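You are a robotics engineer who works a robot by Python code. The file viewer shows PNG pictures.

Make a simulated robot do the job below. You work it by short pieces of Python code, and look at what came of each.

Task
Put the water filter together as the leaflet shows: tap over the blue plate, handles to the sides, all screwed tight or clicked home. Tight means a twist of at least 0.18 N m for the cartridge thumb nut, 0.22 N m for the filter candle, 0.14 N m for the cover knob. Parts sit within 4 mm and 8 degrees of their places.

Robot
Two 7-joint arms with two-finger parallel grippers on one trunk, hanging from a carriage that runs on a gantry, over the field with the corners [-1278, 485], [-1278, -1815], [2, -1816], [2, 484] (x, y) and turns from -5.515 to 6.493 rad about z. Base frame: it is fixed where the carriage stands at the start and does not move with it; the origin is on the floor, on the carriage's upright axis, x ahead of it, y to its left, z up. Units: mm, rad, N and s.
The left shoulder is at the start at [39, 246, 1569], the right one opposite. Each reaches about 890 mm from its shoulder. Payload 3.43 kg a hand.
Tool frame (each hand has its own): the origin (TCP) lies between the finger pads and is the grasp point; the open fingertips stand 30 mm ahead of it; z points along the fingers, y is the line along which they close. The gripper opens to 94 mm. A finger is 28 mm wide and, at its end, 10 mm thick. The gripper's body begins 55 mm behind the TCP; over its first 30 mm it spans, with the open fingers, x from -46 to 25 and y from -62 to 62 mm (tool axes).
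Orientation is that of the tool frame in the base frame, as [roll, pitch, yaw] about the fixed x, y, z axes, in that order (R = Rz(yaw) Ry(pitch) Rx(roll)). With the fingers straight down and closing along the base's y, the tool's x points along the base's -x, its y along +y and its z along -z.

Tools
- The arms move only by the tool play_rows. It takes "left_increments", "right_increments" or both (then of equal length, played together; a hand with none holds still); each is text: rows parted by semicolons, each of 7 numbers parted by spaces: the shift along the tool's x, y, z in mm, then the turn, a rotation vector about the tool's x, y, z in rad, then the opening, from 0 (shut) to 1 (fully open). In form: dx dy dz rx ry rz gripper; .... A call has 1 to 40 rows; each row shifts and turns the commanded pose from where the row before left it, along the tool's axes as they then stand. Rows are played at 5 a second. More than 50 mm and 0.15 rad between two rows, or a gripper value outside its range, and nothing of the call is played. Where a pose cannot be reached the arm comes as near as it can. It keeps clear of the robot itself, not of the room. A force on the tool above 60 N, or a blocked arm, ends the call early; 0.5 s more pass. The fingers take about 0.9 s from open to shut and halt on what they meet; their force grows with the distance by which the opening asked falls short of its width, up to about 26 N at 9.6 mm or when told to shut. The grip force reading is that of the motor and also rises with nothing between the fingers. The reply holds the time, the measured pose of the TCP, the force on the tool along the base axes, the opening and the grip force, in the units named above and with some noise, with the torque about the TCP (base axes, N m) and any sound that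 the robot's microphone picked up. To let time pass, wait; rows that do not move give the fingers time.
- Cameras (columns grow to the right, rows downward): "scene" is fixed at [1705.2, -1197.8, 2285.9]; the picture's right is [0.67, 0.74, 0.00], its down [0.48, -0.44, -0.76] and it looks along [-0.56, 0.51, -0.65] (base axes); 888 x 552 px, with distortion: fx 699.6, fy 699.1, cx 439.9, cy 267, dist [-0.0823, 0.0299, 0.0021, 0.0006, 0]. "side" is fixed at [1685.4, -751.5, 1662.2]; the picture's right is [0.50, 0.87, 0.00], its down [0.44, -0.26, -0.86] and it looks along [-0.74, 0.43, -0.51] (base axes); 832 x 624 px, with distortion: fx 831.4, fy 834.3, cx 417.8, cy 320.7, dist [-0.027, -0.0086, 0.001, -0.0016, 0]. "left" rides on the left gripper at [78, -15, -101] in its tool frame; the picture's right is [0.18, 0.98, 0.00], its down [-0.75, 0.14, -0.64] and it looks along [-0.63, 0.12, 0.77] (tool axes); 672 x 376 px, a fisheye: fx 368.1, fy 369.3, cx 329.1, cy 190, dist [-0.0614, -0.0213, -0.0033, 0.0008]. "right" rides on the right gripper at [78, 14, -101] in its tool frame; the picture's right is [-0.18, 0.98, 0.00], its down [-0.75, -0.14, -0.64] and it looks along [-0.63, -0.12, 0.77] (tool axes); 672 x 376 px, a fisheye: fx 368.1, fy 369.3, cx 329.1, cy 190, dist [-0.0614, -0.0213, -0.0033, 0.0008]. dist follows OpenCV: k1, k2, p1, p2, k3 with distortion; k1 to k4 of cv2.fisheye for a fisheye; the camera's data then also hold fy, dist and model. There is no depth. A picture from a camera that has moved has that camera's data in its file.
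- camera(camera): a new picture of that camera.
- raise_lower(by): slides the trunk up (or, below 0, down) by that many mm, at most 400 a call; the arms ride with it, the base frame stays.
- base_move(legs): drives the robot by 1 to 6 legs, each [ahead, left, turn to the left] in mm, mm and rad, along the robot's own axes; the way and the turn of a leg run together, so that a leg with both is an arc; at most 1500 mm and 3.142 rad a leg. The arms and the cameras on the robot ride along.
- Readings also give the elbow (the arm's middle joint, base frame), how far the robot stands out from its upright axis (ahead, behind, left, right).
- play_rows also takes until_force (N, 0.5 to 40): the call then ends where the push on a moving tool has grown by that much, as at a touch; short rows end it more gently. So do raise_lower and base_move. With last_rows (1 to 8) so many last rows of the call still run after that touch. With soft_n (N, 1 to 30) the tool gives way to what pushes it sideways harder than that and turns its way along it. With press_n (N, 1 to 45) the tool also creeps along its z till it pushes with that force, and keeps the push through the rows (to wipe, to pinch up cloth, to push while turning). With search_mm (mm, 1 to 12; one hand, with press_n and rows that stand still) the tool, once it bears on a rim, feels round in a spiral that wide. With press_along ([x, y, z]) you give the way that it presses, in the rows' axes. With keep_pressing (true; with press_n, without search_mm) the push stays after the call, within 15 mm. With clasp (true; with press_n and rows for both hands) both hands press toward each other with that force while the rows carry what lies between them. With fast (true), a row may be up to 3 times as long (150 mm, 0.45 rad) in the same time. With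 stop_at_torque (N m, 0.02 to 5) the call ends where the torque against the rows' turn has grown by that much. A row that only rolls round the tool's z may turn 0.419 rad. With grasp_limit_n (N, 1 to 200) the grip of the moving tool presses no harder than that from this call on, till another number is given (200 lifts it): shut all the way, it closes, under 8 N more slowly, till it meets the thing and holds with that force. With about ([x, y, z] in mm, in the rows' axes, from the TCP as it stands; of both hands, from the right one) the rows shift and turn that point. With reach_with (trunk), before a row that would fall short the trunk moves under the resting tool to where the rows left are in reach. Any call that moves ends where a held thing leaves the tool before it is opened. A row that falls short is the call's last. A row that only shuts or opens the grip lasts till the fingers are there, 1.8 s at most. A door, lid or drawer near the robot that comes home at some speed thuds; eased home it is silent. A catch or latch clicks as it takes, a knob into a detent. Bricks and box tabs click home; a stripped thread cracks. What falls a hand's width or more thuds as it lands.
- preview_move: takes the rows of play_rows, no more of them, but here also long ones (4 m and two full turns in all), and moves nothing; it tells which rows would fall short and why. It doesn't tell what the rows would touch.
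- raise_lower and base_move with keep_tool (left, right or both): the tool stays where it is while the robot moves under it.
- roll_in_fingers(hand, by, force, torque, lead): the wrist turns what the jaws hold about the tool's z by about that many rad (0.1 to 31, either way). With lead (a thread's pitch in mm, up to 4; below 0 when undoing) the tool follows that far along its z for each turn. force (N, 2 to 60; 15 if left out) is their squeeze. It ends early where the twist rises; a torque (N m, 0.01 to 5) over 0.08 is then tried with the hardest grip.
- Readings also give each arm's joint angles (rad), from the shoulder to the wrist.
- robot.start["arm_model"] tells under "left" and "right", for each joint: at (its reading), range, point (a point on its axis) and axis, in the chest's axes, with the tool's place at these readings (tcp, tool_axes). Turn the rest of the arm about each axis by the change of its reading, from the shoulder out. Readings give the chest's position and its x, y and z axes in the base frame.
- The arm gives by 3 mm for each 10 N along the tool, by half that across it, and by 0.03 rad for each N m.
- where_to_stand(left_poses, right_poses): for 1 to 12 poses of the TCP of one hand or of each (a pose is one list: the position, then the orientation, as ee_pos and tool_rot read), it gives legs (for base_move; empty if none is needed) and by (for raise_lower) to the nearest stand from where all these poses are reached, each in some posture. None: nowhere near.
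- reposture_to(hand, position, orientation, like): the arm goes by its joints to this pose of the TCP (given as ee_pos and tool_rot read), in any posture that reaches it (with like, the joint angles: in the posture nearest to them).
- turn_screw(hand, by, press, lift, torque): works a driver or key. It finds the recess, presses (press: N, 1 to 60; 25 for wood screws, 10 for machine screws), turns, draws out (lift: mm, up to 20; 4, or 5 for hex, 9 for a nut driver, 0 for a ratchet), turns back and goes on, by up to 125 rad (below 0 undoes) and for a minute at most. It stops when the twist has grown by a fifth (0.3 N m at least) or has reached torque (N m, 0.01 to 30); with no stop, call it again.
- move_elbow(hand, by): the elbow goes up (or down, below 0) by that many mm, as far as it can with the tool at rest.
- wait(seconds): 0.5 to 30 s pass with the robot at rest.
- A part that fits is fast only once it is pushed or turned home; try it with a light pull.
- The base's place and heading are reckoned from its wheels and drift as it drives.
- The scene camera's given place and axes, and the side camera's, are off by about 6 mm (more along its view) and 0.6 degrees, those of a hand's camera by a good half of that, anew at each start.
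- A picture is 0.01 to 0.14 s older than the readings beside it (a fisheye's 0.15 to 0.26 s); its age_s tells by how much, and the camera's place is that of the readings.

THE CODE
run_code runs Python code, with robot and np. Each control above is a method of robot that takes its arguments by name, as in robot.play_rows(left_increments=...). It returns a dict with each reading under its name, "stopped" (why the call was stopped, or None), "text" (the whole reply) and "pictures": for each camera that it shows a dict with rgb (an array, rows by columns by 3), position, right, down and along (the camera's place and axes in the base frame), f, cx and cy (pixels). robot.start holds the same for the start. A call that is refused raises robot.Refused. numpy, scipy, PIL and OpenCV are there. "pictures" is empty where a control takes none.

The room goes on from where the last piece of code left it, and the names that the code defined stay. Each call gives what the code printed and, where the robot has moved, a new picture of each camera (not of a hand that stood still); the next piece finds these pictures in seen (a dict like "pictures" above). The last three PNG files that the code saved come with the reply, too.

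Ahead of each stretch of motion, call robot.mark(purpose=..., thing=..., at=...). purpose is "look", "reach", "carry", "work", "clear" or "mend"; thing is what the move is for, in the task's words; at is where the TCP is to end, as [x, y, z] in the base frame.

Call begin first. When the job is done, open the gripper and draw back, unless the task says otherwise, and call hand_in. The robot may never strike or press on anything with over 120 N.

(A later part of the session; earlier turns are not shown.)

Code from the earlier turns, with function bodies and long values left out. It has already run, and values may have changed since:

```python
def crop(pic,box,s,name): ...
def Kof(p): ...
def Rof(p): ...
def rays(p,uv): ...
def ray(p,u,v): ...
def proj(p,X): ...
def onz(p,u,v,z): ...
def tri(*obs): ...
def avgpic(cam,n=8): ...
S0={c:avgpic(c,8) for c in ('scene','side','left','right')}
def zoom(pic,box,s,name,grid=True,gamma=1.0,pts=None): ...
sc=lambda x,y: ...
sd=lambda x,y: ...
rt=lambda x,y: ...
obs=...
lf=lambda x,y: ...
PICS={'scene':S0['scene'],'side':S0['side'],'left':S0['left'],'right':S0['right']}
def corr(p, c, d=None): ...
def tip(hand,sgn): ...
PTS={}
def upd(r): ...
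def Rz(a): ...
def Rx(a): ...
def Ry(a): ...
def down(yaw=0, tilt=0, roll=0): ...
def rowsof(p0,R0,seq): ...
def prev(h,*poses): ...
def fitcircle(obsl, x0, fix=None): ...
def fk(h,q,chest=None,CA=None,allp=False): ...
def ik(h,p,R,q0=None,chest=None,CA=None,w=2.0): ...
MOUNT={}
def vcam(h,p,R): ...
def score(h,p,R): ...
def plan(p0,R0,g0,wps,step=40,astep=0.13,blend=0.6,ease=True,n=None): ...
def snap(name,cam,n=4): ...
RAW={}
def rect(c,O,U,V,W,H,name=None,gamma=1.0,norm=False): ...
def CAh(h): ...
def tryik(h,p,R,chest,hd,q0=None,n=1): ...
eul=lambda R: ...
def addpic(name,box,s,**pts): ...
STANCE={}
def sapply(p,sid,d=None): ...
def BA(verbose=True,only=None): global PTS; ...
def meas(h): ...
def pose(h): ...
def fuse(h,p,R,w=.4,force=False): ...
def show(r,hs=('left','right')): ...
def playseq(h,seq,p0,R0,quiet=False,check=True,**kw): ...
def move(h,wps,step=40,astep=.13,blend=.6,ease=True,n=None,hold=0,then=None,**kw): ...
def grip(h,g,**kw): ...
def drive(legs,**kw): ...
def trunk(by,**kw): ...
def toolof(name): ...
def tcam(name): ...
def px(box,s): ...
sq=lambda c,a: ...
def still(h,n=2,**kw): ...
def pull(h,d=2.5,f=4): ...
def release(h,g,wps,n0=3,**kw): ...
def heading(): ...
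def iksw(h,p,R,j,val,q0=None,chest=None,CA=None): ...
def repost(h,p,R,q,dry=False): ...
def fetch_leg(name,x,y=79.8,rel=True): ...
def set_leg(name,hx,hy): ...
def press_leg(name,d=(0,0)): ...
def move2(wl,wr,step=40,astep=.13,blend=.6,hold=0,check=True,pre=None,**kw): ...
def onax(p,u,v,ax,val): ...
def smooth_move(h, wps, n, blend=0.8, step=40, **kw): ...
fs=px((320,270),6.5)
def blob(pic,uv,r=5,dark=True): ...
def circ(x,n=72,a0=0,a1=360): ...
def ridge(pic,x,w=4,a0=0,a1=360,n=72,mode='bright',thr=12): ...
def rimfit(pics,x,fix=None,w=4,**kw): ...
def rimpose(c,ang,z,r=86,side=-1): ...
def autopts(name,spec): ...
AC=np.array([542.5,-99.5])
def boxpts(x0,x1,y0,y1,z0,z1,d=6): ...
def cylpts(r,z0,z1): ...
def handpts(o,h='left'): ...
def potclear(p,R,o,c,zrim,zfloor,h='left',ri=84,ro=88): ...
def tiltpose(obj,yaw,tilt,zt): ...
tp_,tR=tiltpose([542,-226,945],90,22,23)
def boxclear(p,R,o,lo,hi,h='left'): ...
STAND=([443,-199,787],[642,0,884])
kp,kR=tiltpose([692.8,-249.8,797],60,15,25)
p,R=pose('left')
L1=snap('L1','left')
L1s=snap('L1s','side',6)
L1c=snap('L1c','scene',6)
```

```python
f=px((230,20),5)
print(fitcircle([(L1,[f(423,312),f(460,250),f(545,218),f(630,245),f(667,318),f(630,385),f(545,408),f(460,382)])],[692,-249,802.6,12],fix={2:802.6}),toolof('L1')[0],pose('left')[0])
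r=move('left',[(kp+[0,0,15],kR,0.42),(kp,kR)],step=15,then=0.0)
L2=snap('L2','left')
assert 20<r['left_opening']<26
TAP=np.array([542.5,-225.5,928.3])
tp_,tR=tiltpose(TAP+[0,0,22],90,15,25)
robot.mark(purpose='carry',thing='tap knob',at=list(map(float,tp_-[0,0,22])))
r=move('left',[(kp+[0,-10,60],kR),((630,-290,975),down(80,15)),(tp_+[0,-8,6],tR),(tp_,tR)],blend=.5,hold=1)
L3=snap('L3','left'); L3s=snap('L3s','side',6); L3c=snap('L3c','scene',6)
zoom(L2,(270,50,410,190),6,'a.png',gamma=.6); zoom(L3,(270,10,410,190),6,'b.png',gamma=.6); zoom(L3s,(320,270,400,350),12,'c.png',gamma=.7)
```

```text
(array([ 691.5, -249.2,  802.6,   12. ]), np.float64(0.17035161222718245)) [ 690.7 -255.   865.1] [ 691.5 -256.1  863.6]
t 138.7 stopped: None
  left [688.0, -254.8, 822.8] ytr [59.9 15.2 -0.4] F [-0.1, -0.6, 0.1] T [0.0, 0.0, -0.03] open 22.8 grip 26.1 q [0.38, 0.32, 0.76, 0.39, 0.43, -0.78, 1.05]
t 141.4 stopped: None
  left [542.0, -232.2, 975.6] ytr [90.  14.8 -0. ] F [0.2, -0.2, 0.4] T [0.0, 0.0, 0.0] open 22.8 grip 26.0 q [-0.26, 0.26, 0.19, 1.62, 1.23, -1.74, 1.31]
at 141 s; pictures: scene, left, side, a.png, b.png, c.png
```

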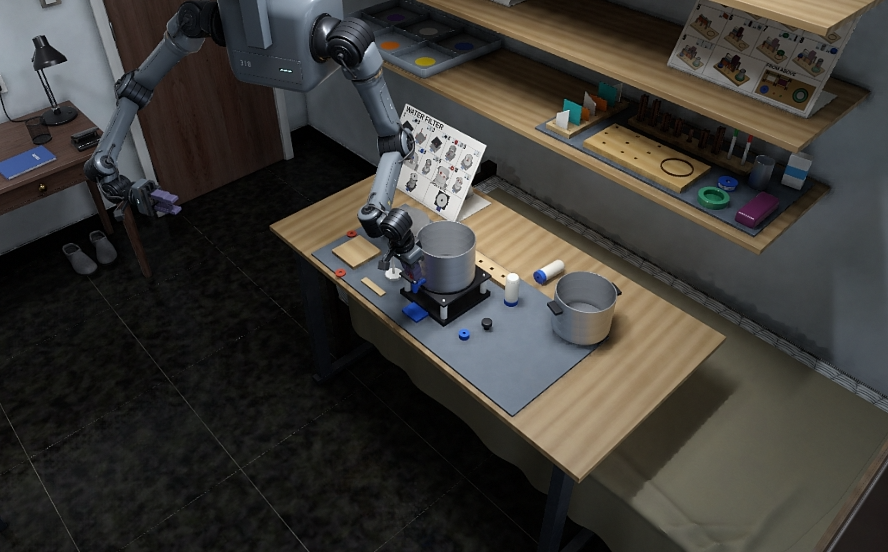

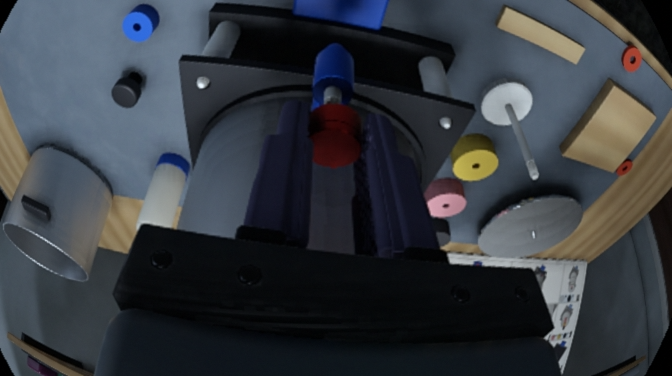

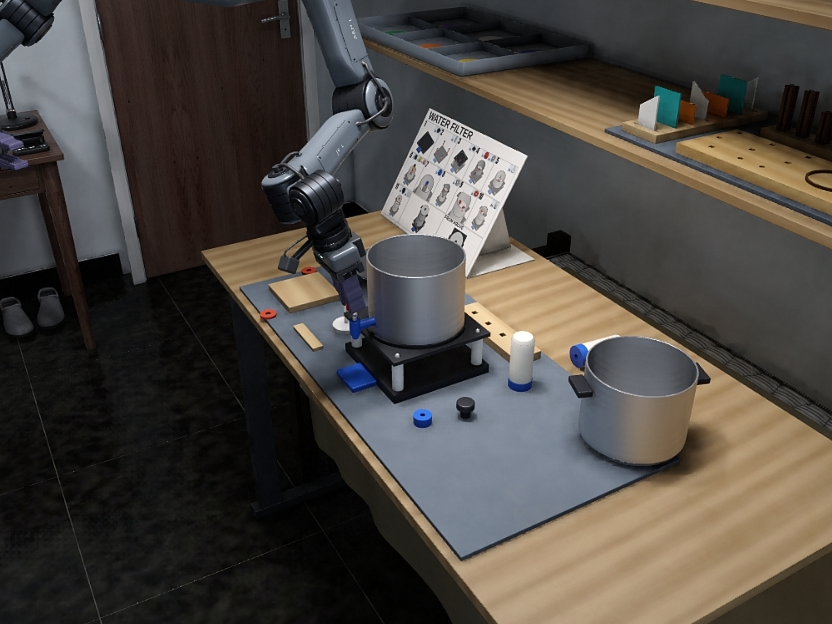

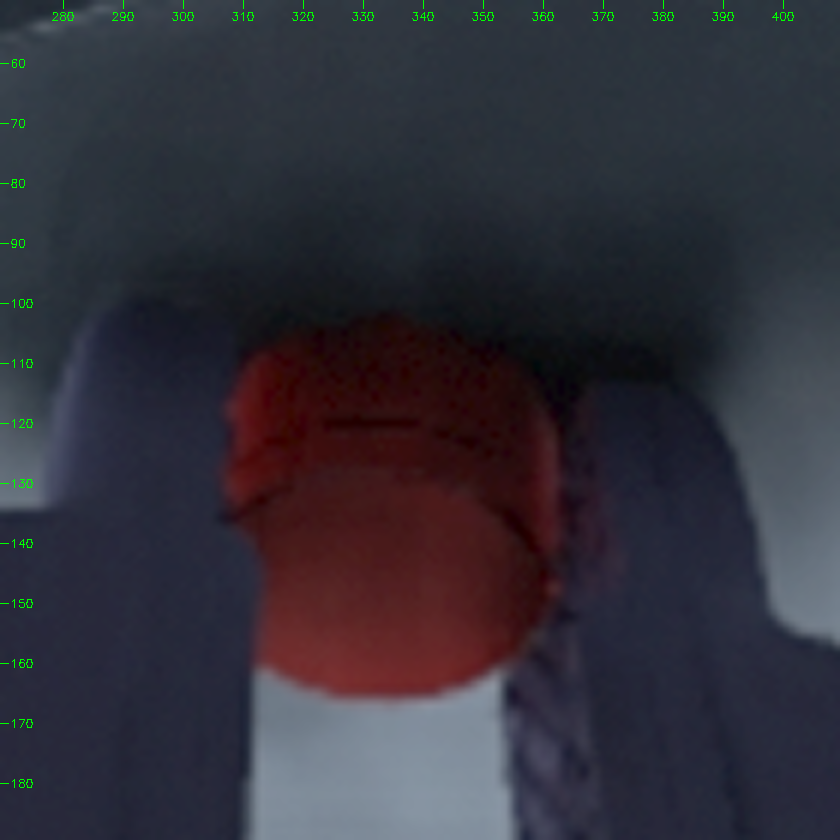

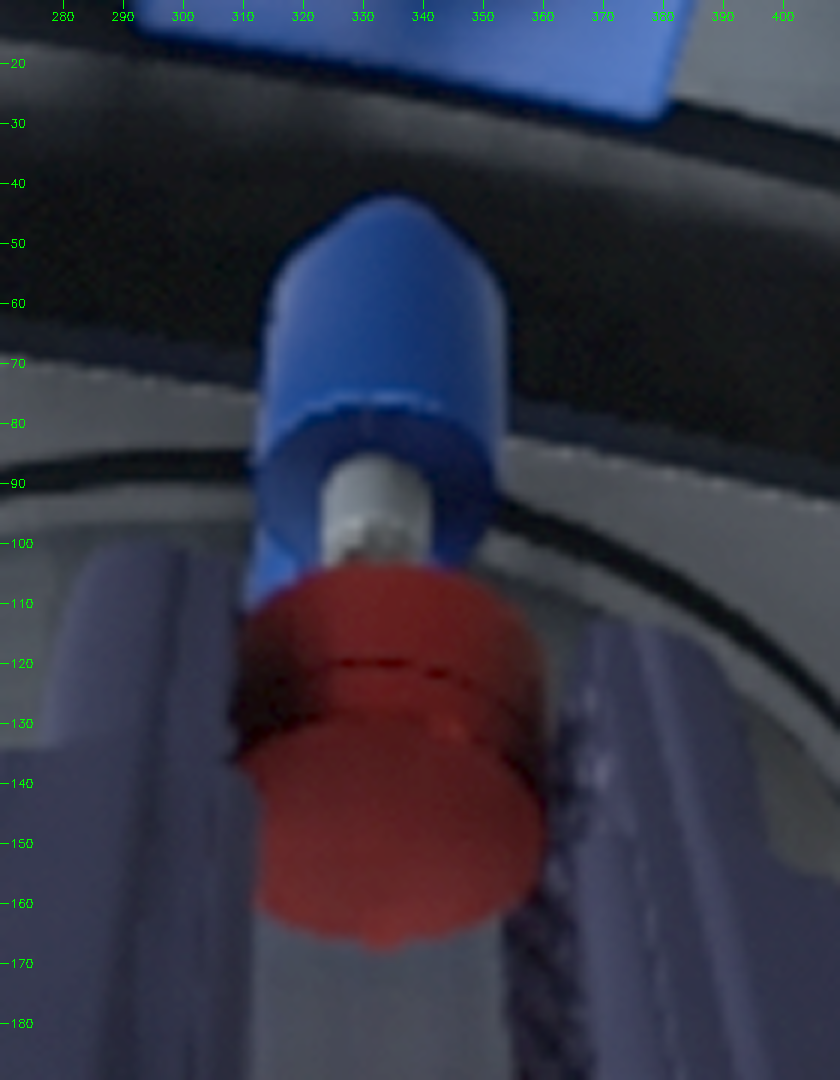

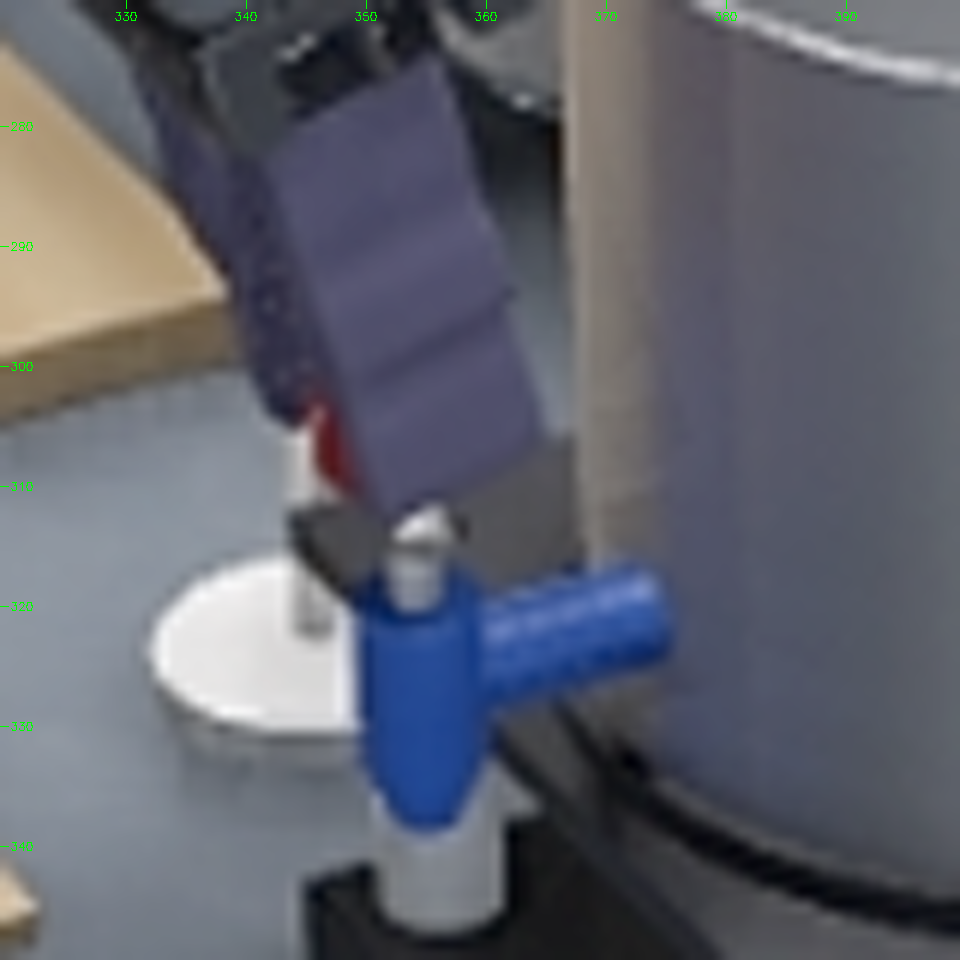

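```python
f2=px((270,50),6); f3=px((270,10),6); fc=px((320,270),12)
z2=toolof('L2')[0][2]; z3=toolof('L3')[0][2]; zk=802.6+z3-822; print(z2,z3,zk)
print('knob top',fitcircle([(L3,[f3(262,905),f3(320,935),f3(440,936),f3(510,905),f3(547,830),f3(520,765),f3(400,712),f3(300,730)])],[542,-226,zk,12],fix={2:zk}))
print('knob bot',fitcircle([(L3,[f3(243,620),f3(300,577),f3(380,563),f3(470,575),f3(535,630)])],[542,-226,zk,12],fix={2:zk-15.6,3:12}))
print('tap',tri((sapply(L3,2),*f3(376,488)),(L3s,*fc(420,595))))
for z in (917,919,921):
    print(z,fitcircle([(L3,[f3(257,480),f3(290,430),f3(370,403),f3(450,420),f3(497,490),f3(480,545),f3(275,530)])],[542,-226,z,11],fix={2:z}))
print(onz(L3,*f3(376,545),928.3),fitcircle([(L3,[f3(324,545),f3(340,520),f3(376,510),f3(415,522),f3(430,550)])],[542,-226,928,4.5],fix={2:928.3}))
print([onz(L3,*blob(L3,u,7,False),878) for u in[(203,82),(446,123)]])
```

```text
822.3274075751232 974.760425548604 955.3604255486039
knob top (array([ 540.7, -225.7,  955.4,   11.6]), np.float64(0.19727918679312678))
knob bot (array([ 540.5, -225. ,  939.8,   12. ]), np.float64(0.1328152260345867))
tap (array([ 540.7, -222.8,  916.6]), array([0.9, 0.9]))
917 (array([ 541.9, -224.1,  917. ,    9.6]), np.float64(0.1496690086315742))
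919 (array([ 542.2, -225.8,  919. ,    9.5]), np.float64(0.1475225022508389))
921 (array([ 542.4, -227.4,  921. ,    9.4]), np.float64(0.1453759958701193))
[ 542.5 -228.4  928.3] (array([ 542.3, -227.9,  928.3,    4. ]), np.float64(0.02287365116203359))
[array([ 622.7, -185.2,  878. ]), array([ 457.1, -184.5,  878. ])]
at 141 s; pictures: none, as the robot has not moved
```

```python
p,R=pose('left')
robot.mark(purpose='work',thing='tap knob',at=list(map(float,p+[1.5,.4,-22])))
r=move('left',[(p+[1.5,.4,-8],R)],step=4,quiet=True)
pa=[float(v) for v in R.T@[0,0,-1]]
r=still('left',3,press_n=12,search_mm=3,press_along=pa)
L4=snap('L4','left'); L4s=snap('L4s','side',6)
zoom(L4,(270,10,410,190),6,'b.png',gamma=.6); zoom(L4s,(320,220,520,410),6,'c.png',gamma=.7)
```

```text
t 145.6 stopped: stopped in row 3 (left hand): it sank and bears again, or is held from two sides; the commanded pose is now the measured one
  left [544.4, -233.3, 952.3] ytr [90.2 15.1 -0.2] F [-0.9, 2.1, 5.5] T [0.06, 0.01, 0.03] open 22.7 grip 25.9 q [-0.19, 0.17, 0.28, 1.52, 1.2, -1.62, 1.24]
  > left_mean force: [-0.72, 0.15, 4.43]
  > right_mean force: [0.19, 0.15, -0.11]
  > the left tool went since the first touch: [0.8, -0.4, -9.3]
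  > heard: snap
at 146 s; pictures: scene, left, side, b.png, c.png
```

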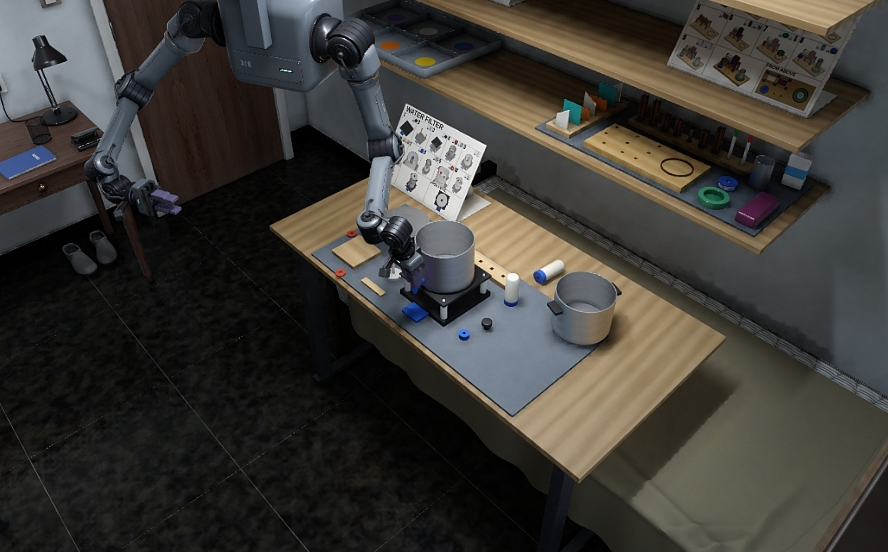

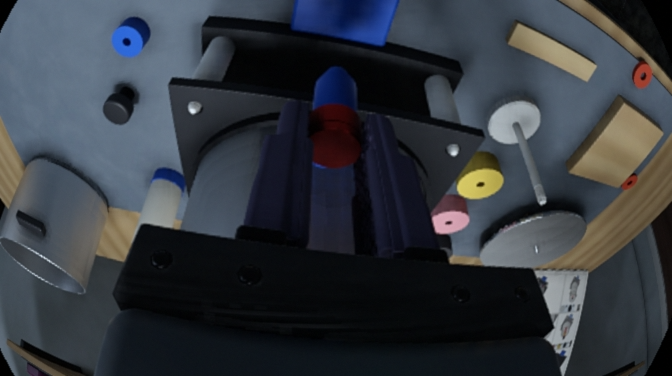

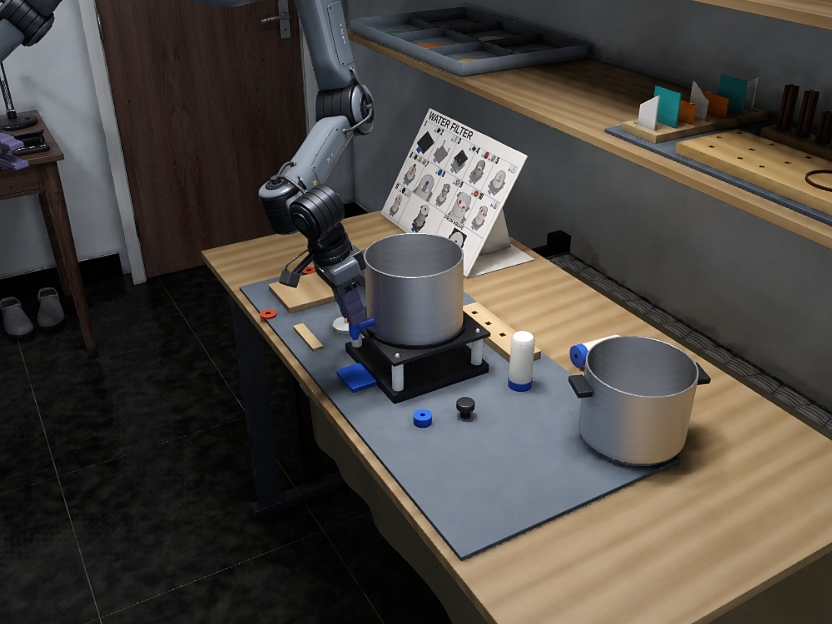

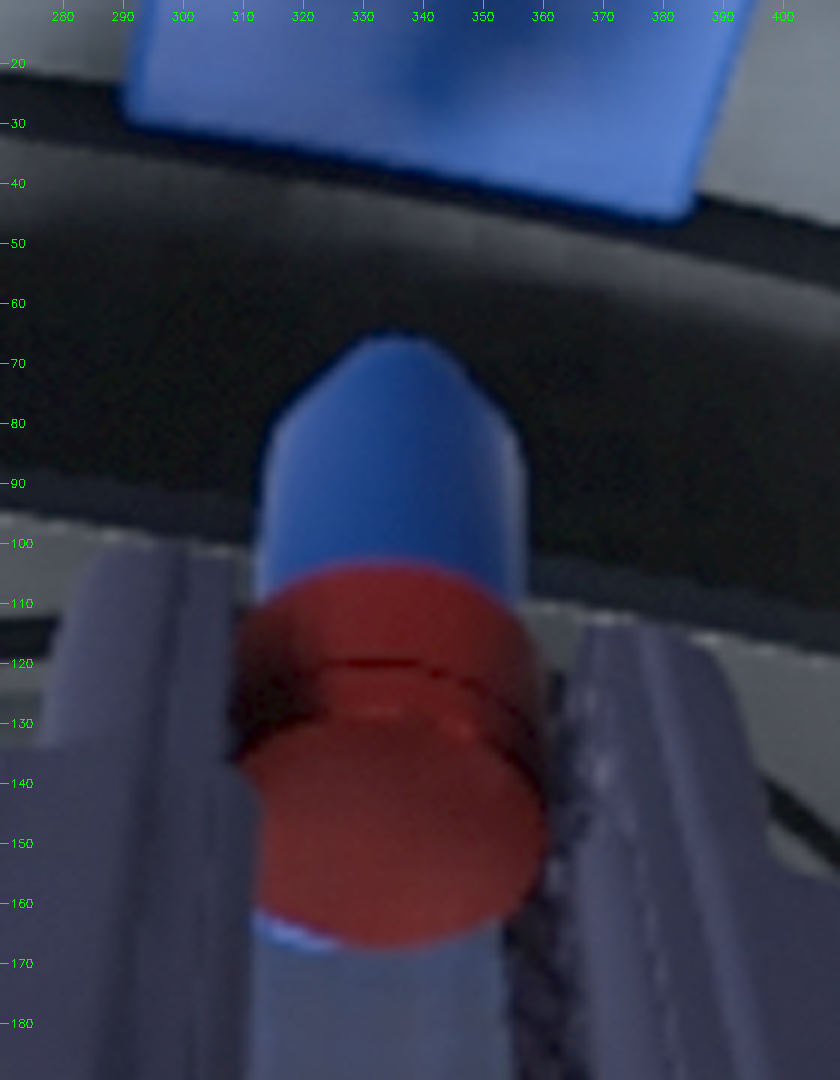

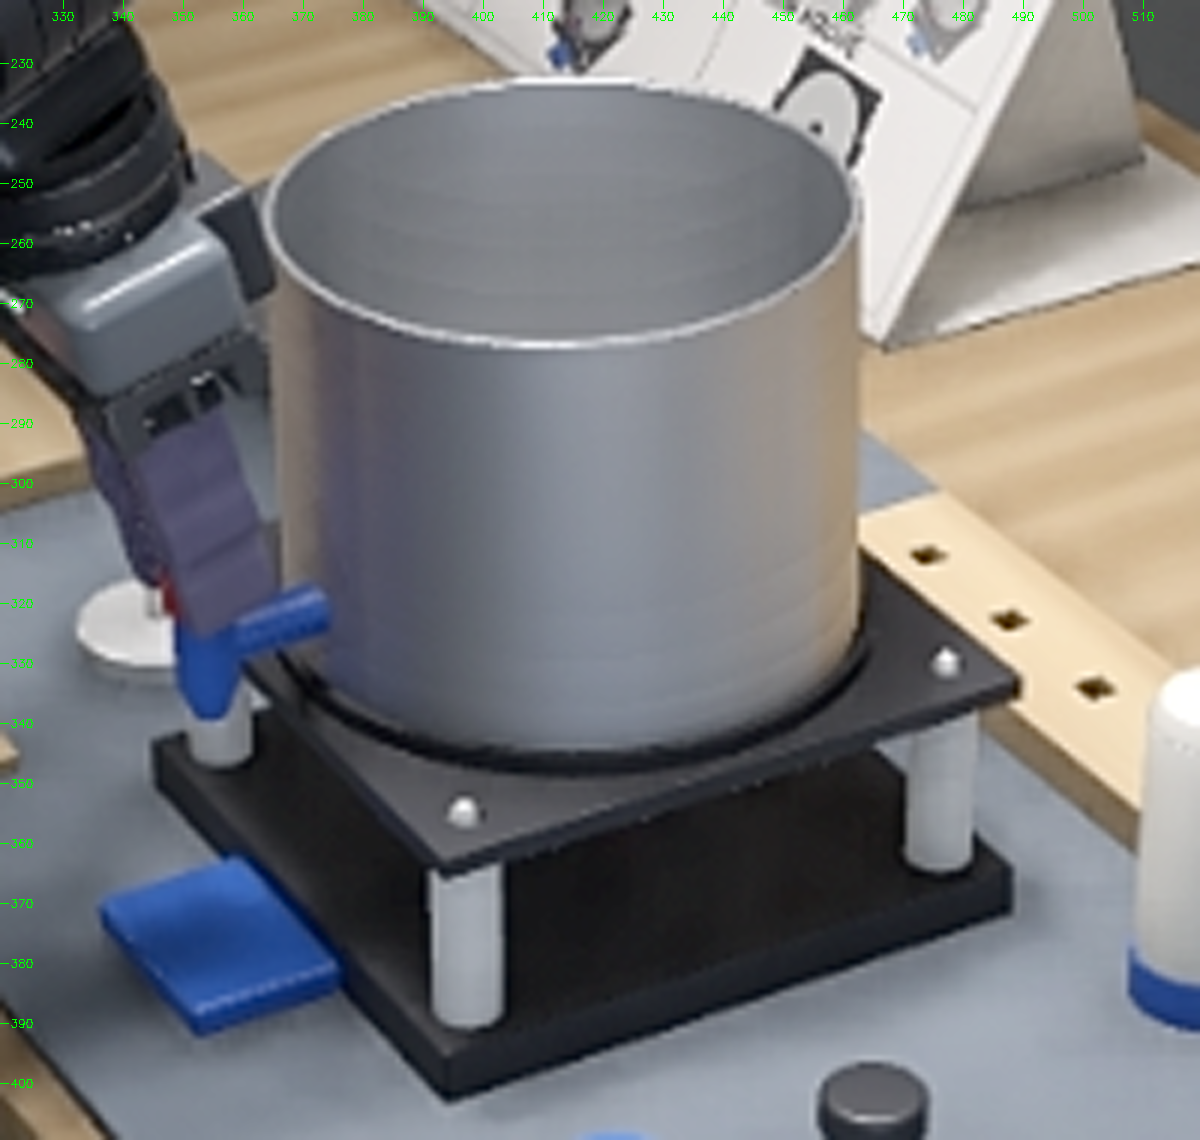

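```python
p,R=pose('left')
r=move('left',[(p+[0,0,3.5],R)],n=3,ease=False,hold=3)
L5=snap('L5','left'); L5s=snap('L5s','side',6)
zoom(L5,(270,10,410,190),6,'b.png',gamma=.6); zoom(L5s,(320,220,520,410),6,'c.png',gamma=.7)
```

```text
t 146.9 stopped: None
  left [543.7, -233.7, 952.8] ytr [90.2 15.  -0.3] F [0.1, 1.2, -2.1] T [-0.02, -0.15, 0.01] open 22.7 grip 25.9 q [-0.2, 0.17, 0.27, 1.53, 1.2, -1.62, 1.25]
  > left_mean force: [0.17, 1.58, -1.84]
  > right_mean force: [-0.29, -0.46, 0.07]
at 147 s; pictures: scene, side, b.png, c.png
```

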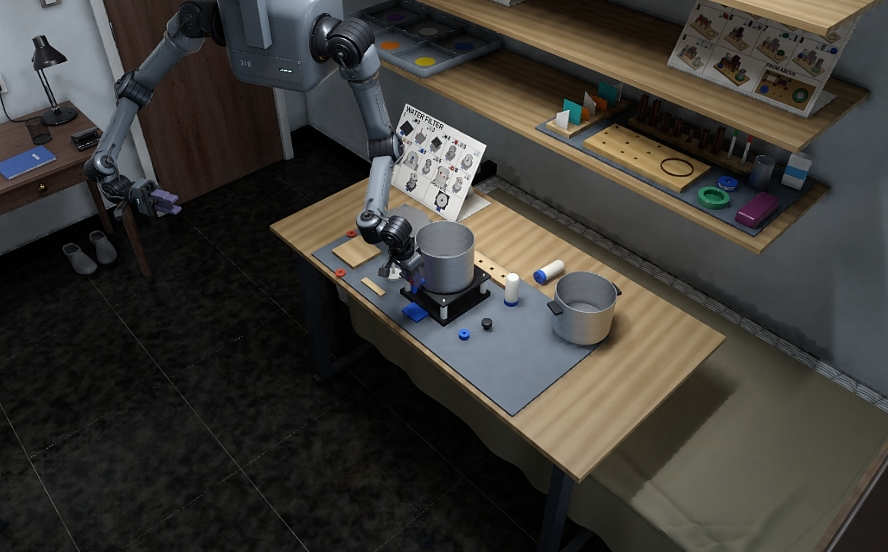

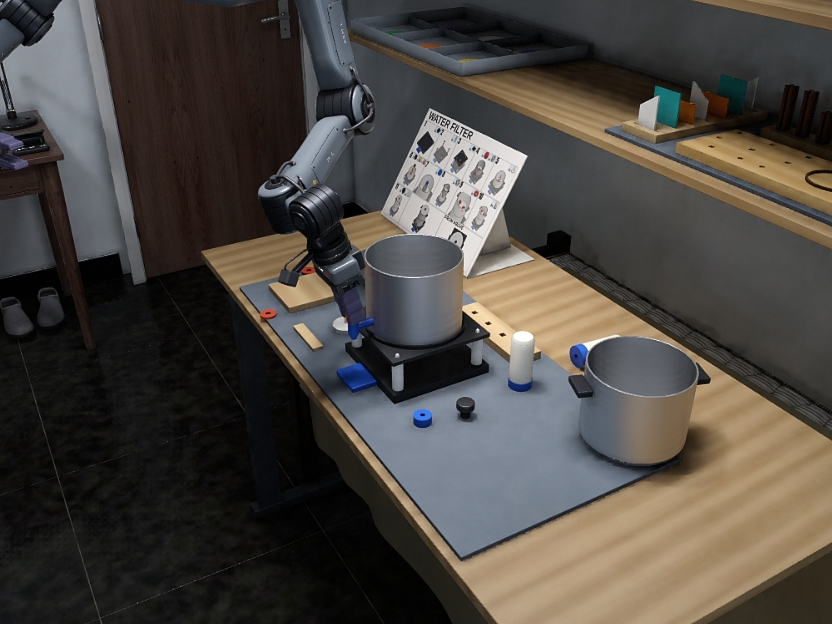

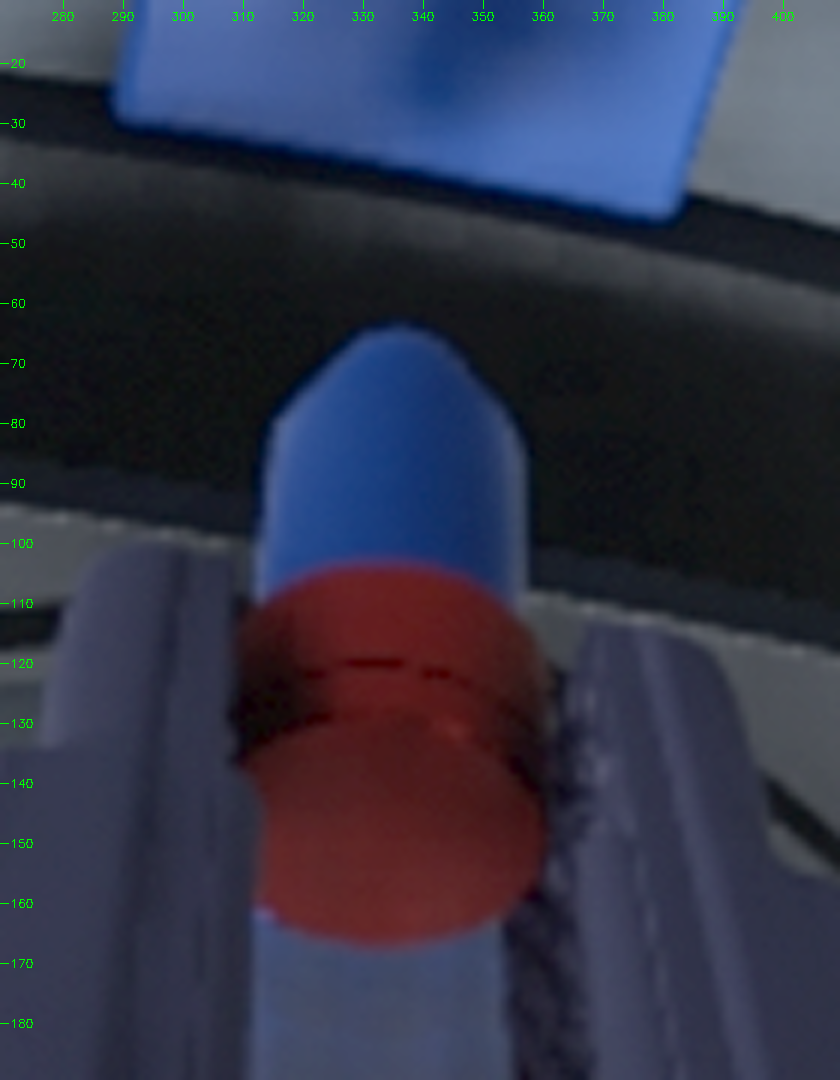

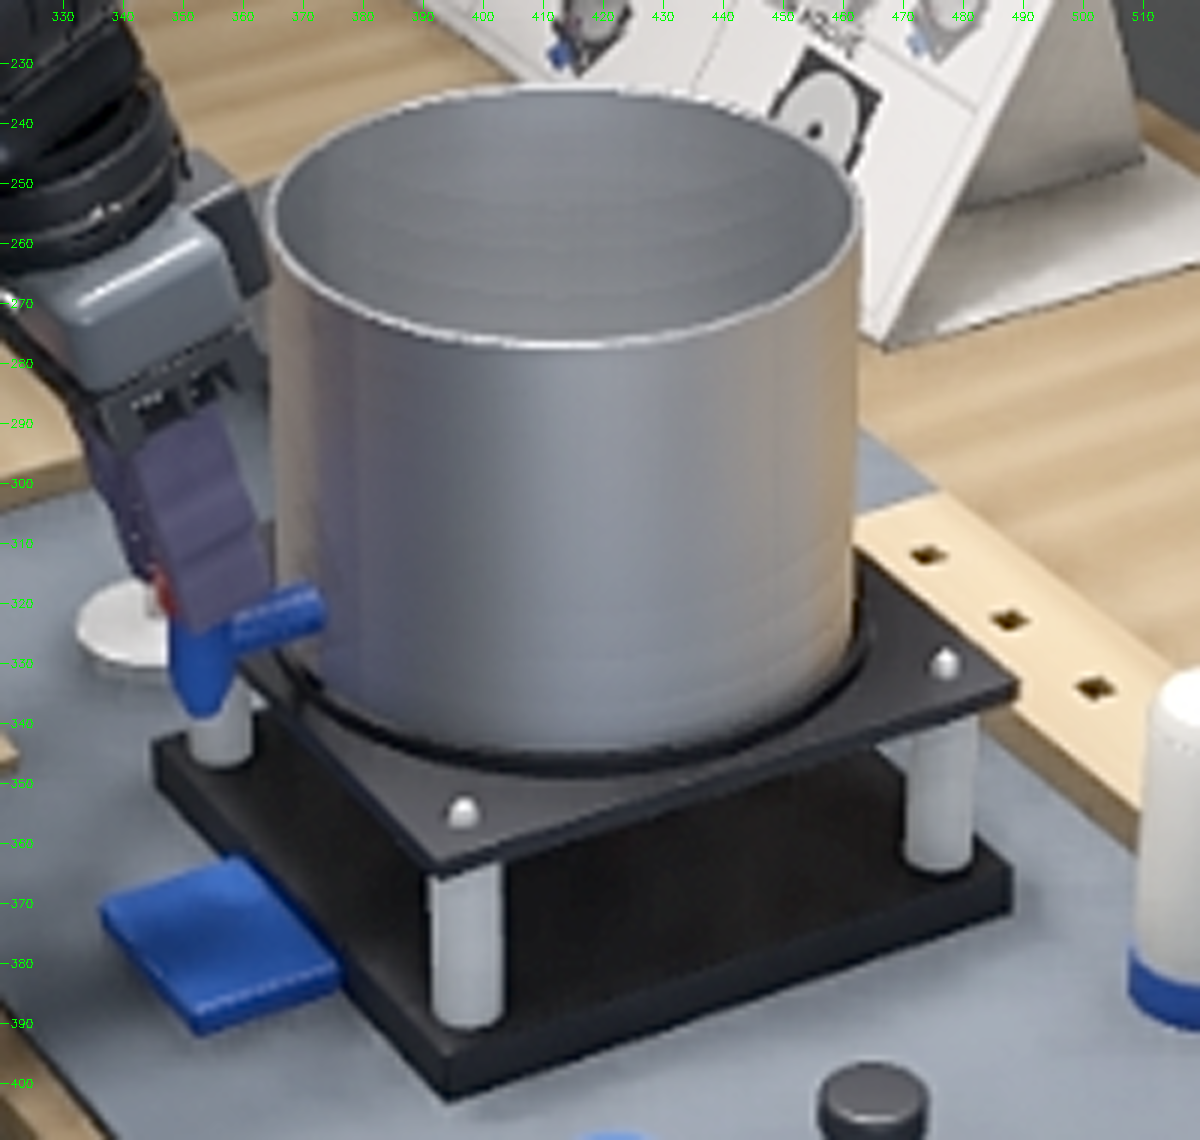

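```python
p,R=pose('left')
r=move('left',[(p+[0.3,2.6,-1.2],R)],n=2,ease=False,hold=2)
zoom(L3,(420,0,660,260),5,'a.png',gamma=.7)
zoom(corr(RAW['A1'],'right'),(390,130,480,245),9,'b.png',gamma=1.2)
zoom(S0['side'],(325,278,400,340),14,'c.png',gamma=1.2)
```

```text
t 147.8 stopped: None
  left [542.6, -231.5, 952.7] ytr [90.2 15.  -0.3] F [-1.7, 0.0, 0.3] T [0.03, -0.15, 0.06] open 22.7 grip 26.3 q [-0.2, 0.17, 0.28, 1.53, 1.2, -1.62, 1.24]
  > left_mean force: [-0.85, -1.34, -0.86]
  > right_mean force: [0.15, 0.13, 0.14]
at 148 s; pictures: scene, side, a.png, b.png, c.png
```

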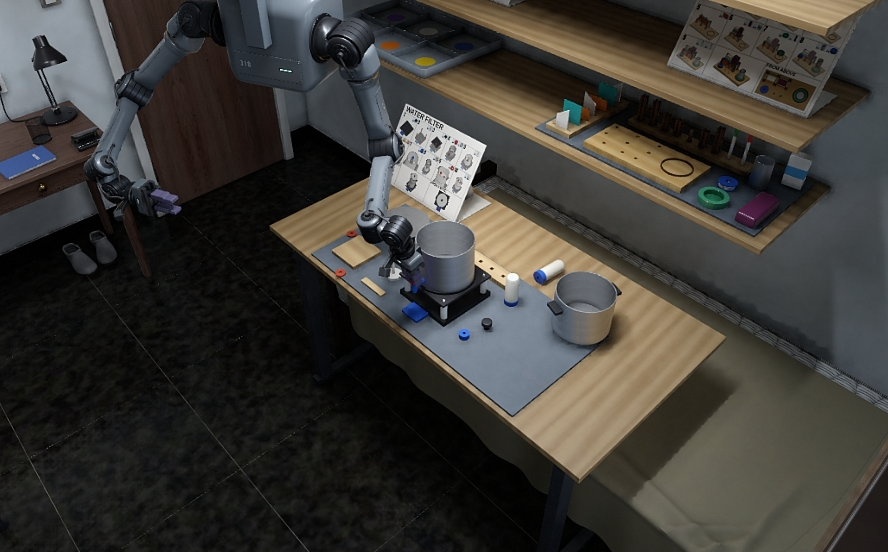

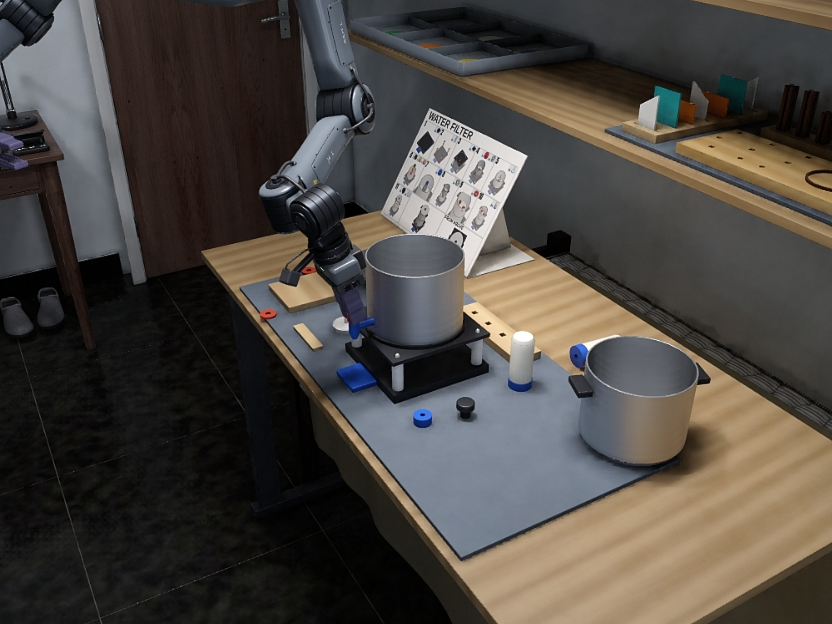

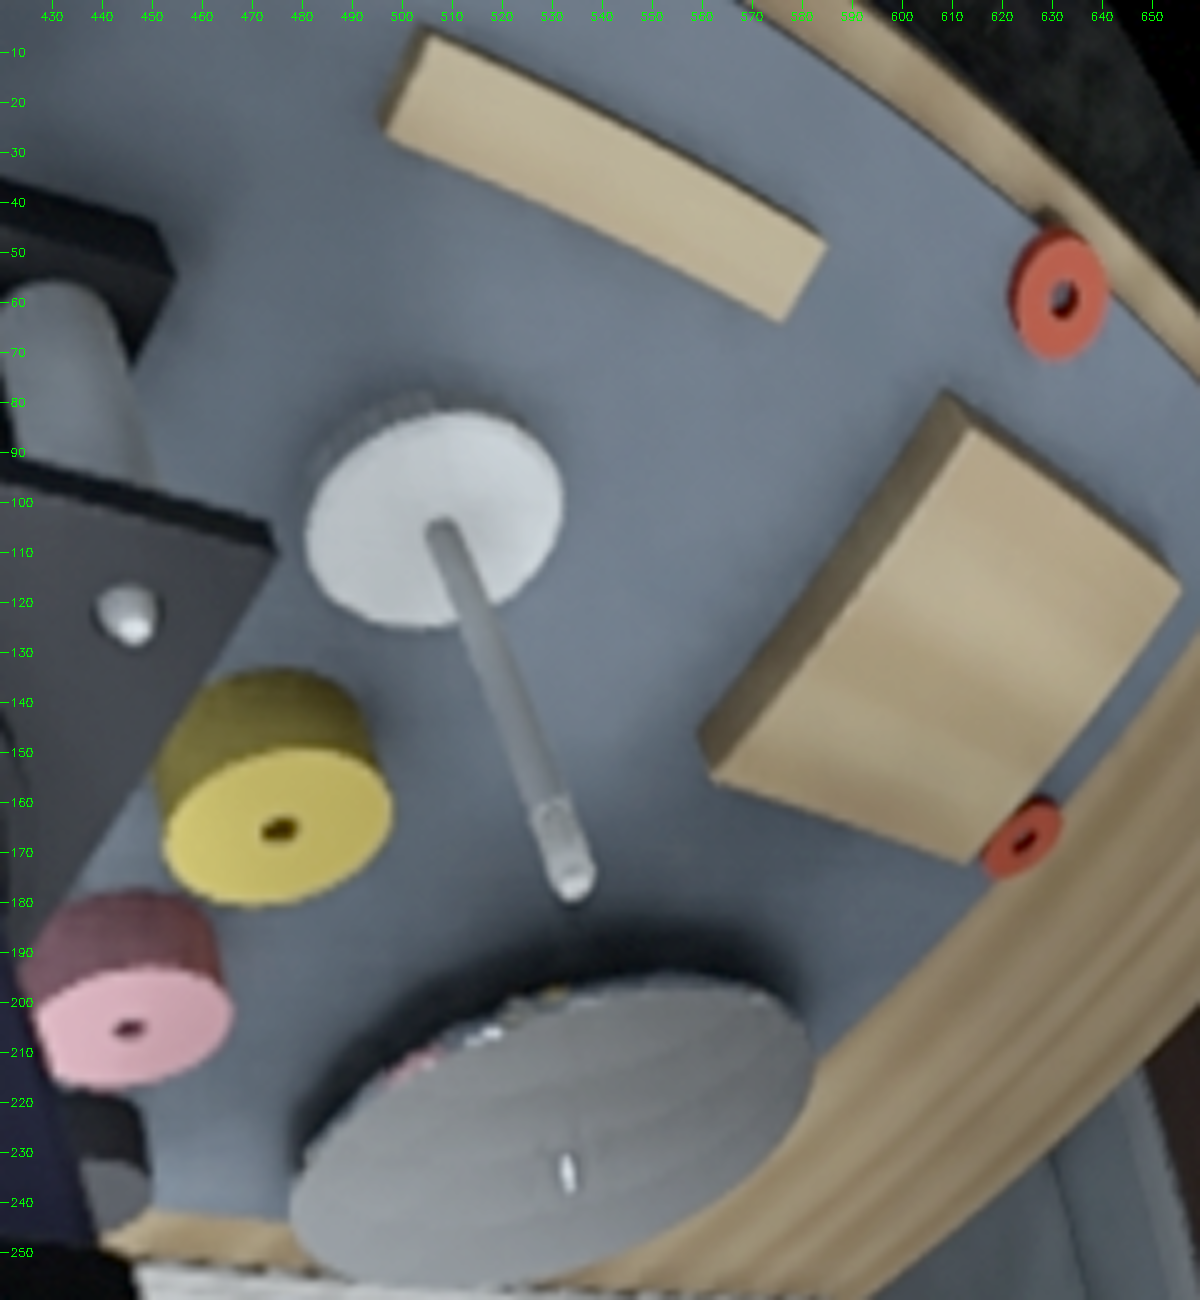

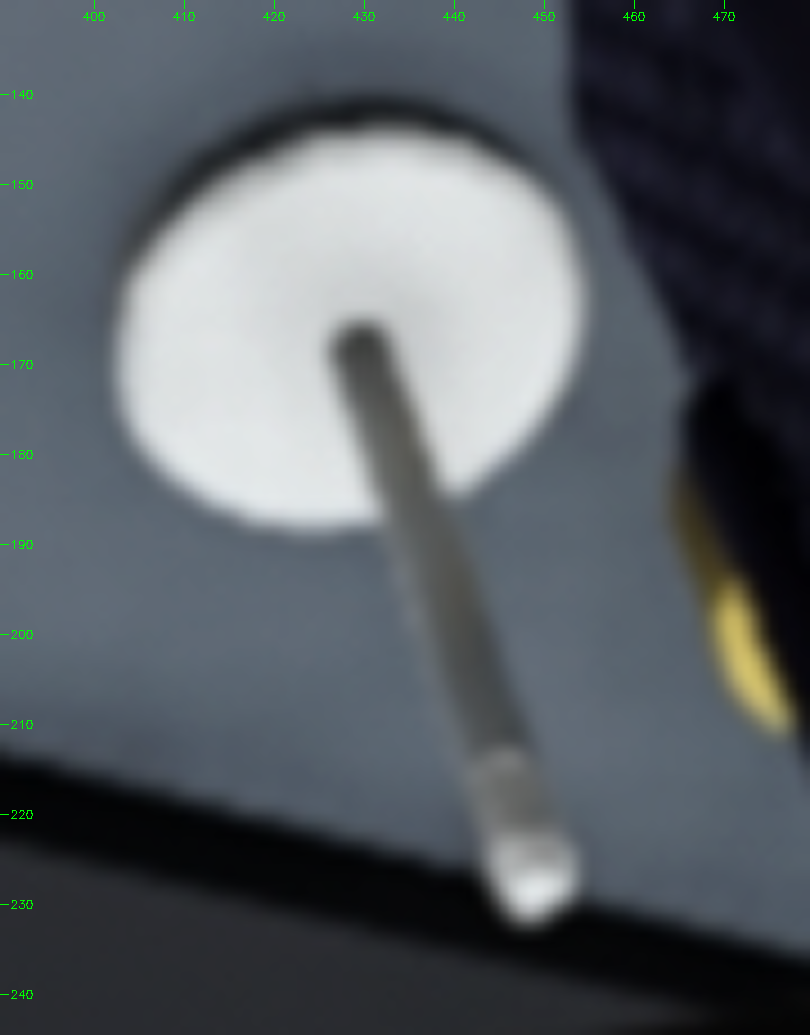

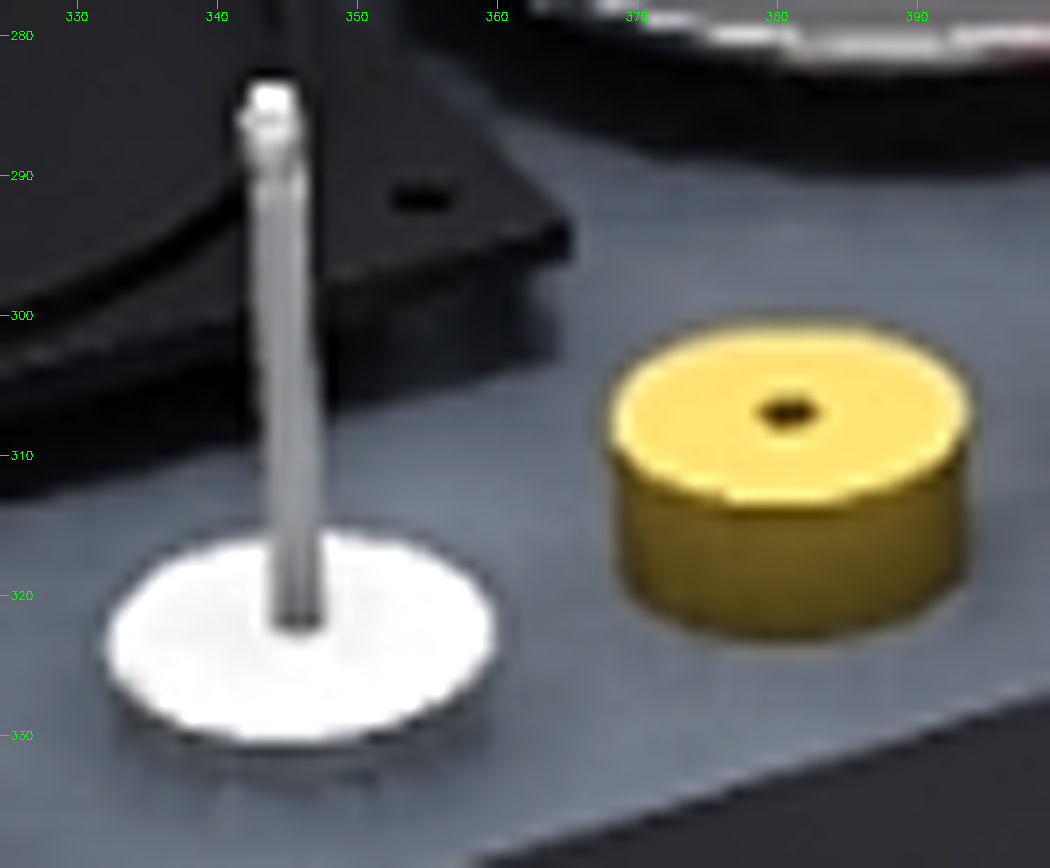

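```python
addpic('L3',(420,0),5,rodtop=(572,885),yel=(279,829),pink=(129,1028),pinFL=(132,630),rodfoot=(439,527),washA=(1063,298),washB=(1023,842),coverpin=(567,1159),blockFR=(971,427),blockBR=(714,778),blockFL=(1183,591))
STANCE['L3']=2
addpic('A1',(390,130),9,rodfoot=(358,343),rodtop=(532,893))
PICS['H3s']=RAW['H3s']; PICS['H1s']=RAW['H1s']
obs['pinFL']['H3s']=fs(230,273)
obs['rodfoot']['side']=(325+299/14-.5,278+625/14-.5); obs['rodtop']['side']=(325+270/14-.5,278+90/14-.5)
obs['coverpin']['side']=(232+1024/6.5-.5,235+152/6.5-.5)
autopts('L3',dict(bluenut=(PTS['bluenut'],6,True)))
for nm in ('L1s','L1c'): PICS[nm]=RAW[nm]
zoom(L1s,(245,255,365,330),10,'a.png',gamma=.7); zoom(L1c,(320,215,400,290),12,'b.png',gamma=.7)
sp=np.array([361.3,-159.2,880])
p,R=pose('left')
for yaw in (90,60):
    prev('left',(p+[0,-25,45],R),((420,-255,985),down(yaw,8)),(sp+[0,0,60],down(yaw)),(sp,down(yaw)),(sp+[0,0,250],down(yaw)),((542,-99.5,1130),down(yaw)),((542,-99.5,972),down(yaw)))
```

```text
left hand would fall short: row 3, 4, 5 (row 3: the arm would meet the robot's body; short by 81.0 mm and 0.105 rad; another posture of the arm reaches the last pose; with reach_with the robot looks for a place from which the rows are in reach)
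left hand would fall short: row 5, 6, 7 (row 5: joint 5, 7 at its end (1 is at the shoulder); short by 119.0 mm and 0.0 rad; another posture of the arm reaches the last pose; with reach_with the robot looks for a place from which the rows are in reach)
at 148 s; pictures: scene, side, a.png, b.png
```

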